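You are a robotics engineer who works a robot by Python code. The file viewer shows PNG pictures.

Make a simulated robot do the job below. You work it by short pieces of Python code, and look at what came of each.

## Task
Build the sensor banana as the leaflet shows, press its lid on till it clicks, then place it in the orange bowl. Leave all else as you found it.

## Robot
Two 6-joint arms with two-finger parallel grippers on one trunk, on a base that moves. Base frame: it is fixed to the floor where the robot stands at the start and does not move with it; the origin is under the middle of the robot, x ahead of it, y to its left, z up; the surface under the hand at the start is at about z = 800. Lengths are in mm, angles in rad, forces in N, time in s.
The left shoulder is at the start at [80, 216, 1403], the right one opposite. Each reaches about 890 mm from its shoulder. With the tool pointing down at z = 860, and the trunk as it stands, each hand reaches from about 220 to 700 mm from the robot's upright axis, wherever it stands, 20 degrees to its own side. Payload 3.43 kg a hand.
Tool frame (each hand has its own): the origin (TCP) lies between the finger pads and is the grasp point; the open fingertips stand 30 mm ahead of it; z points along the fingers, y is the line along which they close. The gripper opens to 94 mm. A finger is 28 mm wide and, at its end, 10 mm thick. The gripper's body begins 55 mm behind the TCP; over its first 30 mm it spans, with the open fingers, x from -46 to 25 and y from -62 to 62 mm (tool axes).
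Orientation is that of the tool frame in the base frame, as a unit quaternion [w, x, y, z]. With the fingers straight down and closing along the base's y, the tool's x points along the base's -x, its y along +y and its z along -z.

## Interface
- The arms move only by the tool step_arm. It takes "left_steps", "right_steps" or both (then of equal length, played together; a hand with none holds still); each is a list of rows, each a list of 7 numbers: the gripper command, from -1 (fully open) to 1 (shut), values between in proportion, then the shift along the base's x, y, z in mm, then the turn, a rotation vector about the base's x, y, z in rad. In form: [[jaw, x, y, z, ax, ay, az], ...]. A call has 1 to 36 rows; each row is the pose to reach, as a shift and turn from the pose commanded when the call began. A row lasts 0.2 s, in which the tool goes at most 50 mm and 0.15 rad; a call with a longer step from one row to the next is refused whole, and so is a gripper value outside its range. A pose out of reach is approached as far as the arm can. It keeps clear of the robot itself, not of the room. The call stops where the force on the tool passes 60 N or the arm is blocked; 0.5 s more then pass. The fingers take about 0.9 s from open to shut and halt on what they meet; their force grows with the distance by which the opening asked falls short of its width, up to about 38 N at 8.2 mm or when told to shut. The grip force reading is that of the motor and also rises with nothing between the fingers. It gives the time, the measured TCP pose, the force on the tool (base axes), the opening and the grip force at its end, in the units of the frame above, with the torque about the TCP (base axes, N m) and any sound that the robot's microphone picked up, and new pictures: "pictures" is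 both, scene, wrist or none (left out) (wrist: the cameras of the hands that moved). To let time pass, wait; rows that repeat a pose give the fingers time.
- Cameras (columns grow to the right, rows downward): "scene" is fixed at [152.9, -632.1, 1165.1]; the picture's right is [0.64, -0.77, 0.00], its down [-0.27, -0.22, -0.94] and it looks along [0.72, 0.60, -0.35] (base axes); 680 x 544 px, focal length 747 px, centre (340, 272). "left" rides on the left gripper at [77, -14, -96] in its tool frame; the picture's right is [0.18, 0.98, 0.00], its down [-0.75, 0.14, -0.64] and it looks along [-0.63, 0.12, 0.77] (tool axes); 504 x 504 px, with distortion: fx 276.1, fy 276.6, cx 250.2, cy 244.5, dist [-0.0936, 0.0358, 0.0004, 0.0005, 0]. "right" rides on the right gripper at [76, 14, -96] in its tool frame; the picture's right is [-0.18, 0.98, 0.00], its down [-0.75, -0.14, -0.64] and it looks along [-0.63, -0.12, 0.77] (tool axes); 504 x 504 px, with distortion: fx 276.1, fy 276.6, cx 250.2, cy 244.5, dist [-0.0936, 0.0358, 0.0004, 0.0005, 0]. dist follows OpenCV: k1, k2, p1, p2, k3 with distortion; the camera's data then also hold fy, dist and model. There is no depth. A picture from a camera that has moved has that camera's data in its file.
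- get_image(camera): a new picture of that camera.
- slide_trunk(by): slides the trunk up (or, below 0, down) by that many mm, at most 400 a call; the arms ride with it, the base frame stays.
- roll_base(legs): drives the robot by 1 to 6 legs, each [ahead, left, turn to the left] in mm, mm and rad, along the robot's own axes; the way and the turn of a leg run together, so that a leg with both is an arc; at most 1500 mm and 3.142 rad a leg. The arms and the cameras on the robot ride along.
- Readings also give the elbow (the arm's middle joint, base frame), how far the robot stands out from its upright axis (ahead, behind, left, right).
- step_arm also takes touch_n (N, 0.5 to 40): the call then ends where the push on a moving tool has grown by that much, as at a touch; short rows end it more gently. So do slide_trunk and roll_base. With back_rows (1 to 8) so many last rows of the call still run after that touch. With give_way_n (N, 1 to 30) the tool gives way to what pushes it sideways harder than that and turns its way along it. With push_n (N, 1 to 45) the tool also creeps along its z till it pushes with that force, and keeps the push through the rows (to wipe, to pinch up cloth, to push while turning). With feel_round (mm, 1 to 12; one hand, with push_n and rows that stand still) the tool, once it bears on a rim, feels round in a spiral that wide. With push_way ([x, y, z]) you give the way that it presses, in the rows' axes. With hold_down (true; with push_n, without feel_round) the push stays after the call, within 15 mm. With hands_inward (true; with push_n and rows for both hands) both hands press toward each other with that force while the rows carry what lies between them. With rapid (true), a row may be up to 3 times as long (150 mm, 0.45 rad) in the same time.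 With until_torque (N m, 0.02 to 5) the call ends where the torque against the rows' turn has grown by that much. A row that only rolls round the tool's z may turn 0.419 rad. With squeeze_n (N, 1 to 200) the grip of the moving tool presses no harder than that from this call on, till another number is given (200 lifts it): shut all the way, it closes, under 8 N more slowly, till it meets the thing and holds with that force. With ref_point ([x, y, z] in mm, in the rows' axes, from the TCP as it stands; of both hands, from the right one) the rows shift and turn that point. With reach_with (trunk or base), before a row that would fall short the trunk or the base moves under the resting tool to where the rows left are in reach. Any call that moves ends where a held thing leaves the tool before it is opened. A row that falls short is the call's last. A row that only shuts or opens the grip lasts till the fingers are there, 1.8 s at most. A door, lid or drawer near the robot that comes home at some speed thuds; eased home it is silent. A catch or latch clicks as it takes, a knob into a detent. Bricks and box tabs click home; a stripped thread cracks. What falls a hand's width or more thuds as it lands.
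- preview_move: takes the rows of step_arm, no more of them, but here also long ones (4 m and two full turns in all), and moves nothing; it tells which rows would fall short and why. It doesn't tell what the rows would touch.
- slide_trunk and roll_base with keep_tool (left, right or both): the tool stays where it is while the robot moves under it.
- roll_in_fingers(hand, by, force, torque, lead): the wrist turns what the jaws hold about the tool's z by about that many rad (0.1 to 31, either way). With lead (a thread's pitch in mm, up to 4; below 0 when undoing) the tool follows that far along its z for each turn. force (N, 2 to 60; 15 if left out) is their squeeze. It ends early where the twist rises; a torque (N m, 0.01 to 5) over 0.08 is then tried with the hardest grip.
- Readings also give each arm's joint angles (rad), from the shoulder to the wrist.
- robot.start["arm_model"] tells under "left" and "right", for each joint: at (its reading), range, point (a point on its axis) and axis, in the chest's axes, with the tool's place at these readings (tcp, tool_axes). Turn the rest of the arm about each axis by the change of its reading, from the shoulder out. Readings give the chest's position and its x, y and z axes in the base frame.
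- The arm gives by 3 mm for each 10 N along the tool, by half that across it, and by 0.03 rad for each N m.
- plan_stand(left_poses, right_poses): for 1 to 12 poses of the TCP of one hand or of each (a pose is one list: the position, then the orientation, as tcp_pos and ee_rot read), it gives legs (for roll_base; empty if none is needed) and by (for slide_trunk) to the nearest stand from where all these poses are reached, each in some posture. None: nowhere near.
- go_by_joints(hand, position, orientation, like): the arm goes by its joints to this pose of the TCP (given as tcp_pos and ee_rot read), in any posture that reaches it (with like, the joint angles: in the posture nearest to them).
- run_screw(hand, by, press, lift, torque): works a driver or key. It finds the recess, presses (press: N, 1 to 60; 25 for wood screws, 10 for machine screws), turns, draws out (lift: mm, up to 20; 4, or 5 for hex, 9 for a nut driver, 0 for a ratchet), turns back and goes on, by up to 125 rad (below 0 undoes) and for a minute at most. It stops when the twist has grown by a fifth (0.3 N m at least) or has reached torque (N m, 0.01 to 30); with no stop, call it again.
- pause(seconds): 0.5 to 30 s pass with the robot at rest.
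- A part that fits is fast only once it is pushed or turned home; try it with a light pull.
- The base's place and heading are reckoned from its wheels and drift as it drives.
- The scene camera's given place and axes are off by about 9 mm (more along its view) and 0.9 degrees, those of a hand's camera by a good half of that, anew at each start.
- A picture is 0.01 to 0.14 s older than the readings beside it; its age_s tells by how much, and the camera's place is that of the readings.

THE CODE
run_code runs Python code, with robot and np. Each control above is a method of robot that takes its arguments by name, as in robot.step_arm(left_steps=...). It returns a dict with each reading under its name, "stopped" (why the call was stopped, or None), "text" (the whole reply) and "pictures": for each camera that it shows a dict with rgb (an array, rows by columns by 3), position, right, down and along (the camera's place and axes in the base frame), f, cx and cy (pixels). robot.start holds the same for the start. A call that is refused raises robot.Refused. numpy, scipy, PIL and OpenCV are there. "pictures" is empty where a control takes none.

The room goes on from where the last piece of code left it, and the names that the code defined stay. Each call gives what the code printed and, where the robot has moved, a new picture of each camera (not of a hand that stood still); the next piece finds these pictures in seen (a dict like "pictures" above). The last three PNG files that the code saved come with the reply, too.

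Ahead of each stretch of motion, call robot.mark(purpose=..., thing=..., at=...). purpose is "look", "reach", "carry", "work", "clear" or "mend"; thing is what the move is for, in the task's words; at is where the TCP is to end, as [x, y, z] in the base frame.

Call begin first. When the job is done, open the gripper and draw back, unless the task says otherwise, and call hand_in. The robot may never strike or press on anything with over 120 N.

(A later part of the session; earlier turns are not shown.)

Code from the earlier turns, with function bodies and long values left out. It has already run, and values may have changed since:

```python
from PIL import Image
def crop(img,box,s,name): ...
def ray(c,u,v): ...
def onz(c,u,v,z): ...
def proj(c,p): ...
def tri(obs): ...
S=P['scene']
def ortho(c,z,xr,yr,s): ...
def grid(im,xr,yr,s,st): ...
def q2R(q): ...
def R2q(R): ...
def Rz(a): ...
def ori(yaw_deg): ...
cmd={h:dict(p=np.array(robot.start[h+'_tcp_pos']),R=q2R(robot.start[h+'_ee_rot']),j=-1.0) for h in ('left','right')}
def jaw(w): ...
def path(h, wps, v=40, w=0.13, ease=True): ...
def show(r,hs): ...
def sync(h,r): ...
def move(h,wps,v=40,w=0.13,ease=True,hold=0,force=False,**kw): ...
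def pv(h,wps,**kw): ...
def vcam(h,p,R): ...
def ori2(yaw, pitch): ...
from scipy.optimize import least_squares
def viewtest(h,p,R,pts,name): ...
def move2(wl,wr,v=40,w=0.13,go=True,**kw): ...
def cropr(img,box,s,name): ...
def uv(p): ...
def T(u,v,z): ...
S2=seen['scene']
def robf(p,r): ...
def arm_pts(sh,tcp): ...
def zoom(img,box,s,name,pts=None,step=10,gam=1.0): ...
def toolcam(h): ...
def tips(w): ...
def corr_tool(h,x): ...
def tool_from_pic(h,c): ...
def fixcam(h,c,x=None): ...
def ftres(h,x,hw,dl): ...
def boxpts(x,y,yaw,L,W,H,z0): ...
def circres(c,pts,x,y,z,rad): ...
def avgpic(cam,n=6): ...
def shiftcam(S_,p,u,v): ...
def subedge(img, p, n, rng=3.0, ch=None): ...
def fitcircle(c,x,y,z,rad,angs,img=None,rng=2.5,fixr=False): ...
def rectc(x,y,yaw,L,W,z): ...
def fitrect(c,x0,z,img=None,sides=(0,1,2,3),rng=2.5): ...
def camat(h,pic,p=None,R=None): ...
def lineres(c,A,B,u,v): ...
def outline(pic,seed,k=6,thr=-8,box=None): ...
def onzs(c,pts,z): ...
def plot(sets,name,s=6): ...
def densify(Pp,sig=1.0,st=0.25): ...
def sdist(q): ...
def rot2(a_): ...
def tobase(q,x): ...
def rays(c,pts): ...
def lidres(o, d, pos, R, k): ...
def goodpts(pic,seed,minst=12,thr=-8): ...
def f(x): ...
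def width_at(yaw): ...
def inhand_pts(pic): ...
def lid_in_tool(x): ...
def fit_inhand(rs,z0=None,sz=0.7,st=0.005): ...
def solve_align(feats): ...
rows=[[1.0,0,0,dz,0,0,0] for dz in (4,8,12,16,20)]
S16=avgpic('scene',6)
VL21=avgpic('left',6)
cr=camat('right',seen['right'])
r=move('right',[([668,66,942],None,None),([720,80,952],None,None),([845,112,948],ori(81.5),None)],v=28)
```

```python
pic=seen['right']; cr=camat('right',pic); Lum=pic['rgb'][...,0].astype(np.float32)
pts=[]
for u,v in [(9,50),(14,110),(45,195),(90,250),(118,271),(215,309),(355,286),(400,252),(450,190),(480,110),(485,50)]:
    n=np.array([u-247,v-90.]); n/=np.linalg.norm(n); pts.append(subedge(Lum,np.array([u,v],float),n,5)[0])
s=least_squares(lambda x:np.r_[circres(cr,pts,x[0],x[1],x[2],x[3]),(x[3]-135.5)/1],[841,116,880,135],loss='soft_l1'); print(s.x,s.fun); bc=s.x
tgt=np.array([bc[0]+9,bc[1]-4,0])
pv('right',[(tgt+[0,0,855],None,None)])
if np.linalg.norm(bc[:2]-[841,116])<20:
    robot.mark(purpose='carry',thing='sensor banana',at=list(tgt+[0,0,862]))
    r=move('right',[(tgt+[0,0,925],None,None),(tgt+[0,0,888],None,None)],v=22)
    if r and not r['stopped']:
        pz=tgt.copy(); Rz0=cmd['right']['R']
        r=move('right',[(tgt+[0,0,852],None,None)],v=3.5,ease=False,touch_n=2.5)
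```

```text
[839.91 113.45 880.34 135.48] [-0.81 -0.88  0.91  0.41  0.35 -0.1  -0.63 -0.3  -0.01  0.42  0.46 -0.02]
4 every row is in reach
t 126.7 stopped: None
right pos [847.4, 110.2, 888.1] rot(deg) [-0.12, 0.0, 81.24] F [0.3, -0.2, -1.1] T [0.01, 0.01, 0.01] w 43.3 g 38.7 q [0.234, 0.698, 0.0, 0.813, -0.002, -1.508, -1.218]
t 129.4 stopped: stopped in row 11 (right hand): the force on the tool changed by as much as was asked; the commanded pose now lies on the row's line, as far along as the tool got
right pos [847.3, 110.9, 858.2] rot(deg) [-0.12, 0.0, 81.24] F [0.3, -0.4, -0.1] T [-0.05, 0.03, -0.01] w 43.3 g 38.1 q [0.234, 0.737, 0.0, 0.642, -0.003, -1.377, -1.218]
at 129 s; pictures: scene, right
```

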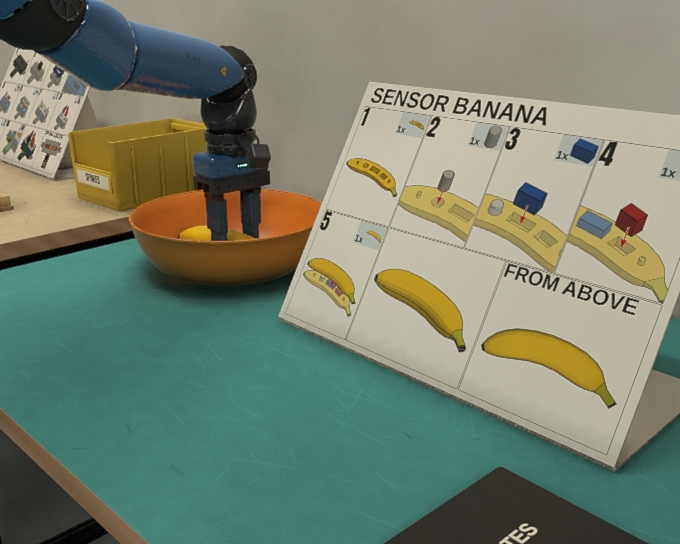

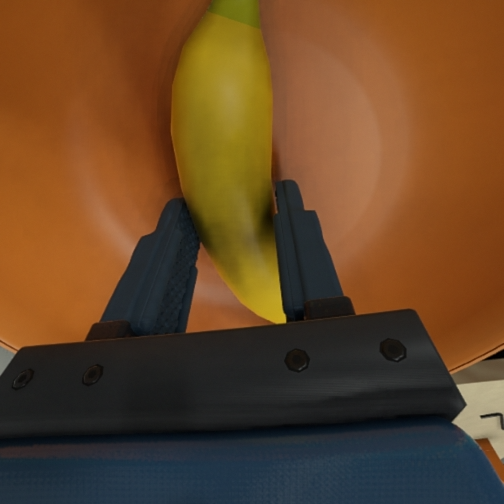

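```python
robot.mark(purpose='clear',thing='sensor banana',at=[847,110,955])
p0=cmd['right']['p'].copy()
rows=[[jaw(50),0,0,0,0,0,0],[jaw(58),0,0,0,0,0,0],[jaw(68),0,0,0,0,0,0],[jaw(76),0,0,0,0,0,0],[jaw(80),0,0,8,0,0,0],[jaw(88),0,0,30,0,0,0],[-1,0,0,60,0,0,0],[-1,0,0,85,0,0,0],[-1,0,0,97,0,0,0]]
r=robot.step_arm(right_steps=rows); cmd['right']['p']=p0+[0,0,97]; cmd['right']['j']=-1.0; show(r,['right']); print([l for l in r['text'].split('\n') if 'heard' in l])
```

```text
t 132.9 stopped: None
right pos [848.2, 111.1, 953.4] rot(deg) [-0.25, 0.0, 81.24] F [-0.4, 0.0, -0.4] T [-0.01, -0.01, 0.0] w 94.1 g 0.1 q [0.232, 0.679, 0.0, 1.051, -0.003, -1.73, -1.22]
[]
at 133 s; pictures: scene, right
```

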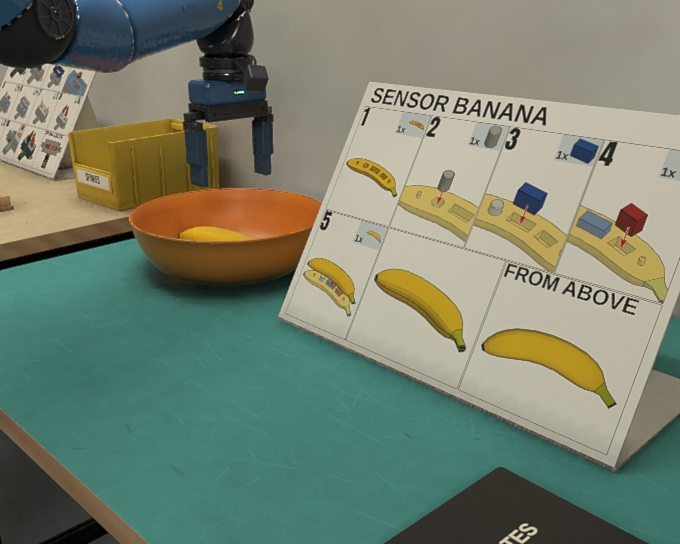

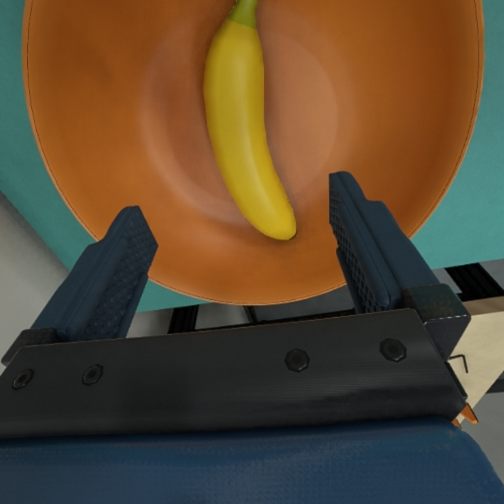

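```python
robot.mark(purpose='clear',thing='sensor banana',at=[690,60,945])
r=move('right',[([690,60,945],None,None)])
Sf=avgpic('scene',6)
df=np.abs(Sf['rgb'].astype(int)-S2['rgb'].astype(int)).max(2); d0=np.abs(Sf['rgb'].astype(int)-S['rgb'].astype(int)).max(2)
Image.fromarray(np.clip(np.hstack([d0,df])*3,0,255).astype(np.uint8)).save('a.png')
```

```text
t 134.6 stopped: None
right pos [692.1, 59.1, 945.8] rot(deg) [-0.25, -0.12, 81.24] F [-0.1, 0.3, -0.7] T [-0.02, -0.02, -0.02] w 94.1 g 0.0 q [0.281, 0.195, 0.0, 1.792, -0.003, -1.984, -1.269]
scene pos spread [0. 0. 0.]
at 135 s; pictures: scene, right, a.png
```

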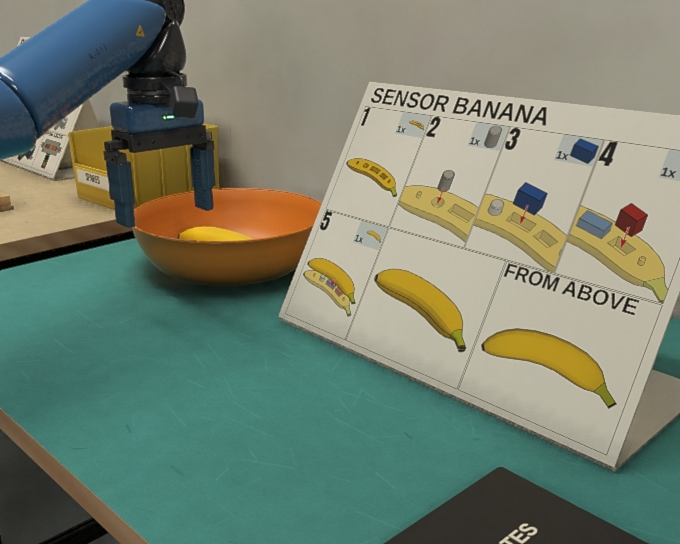

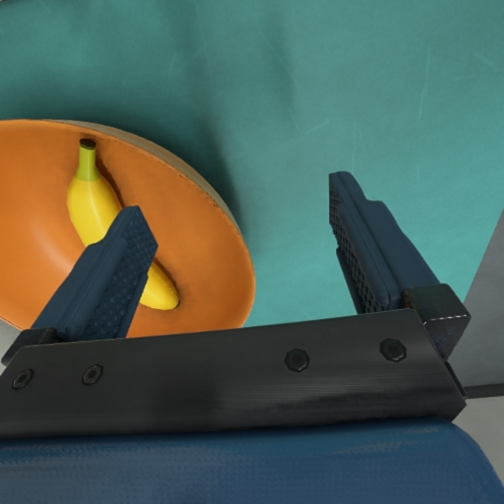

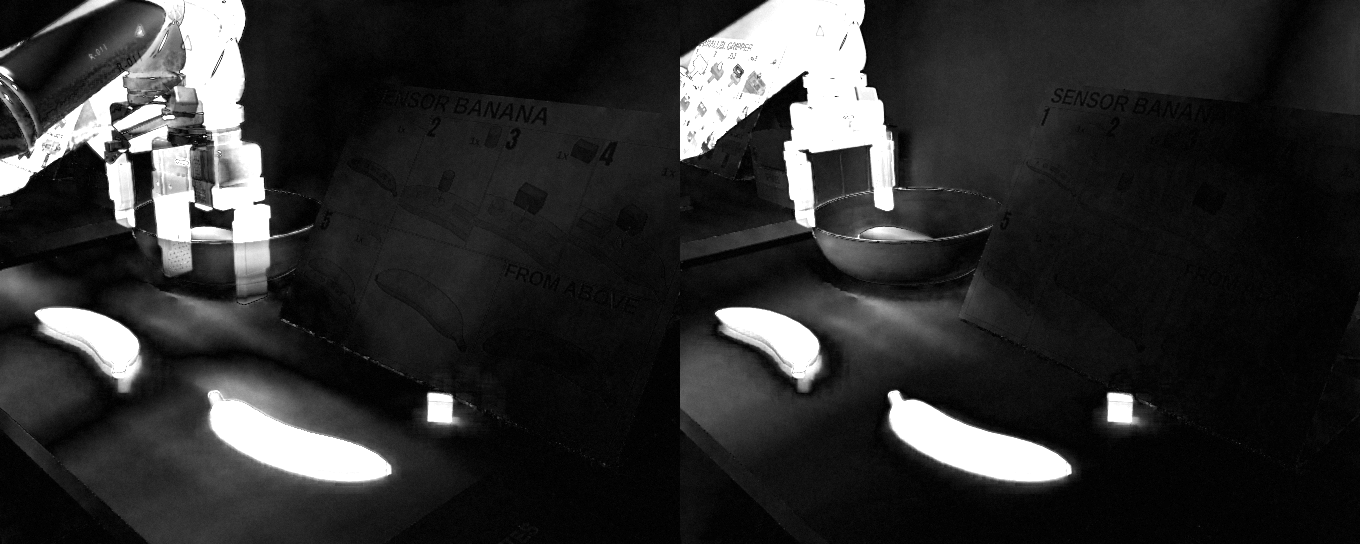

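Request:
hand_in()

```text
Handed in.
```

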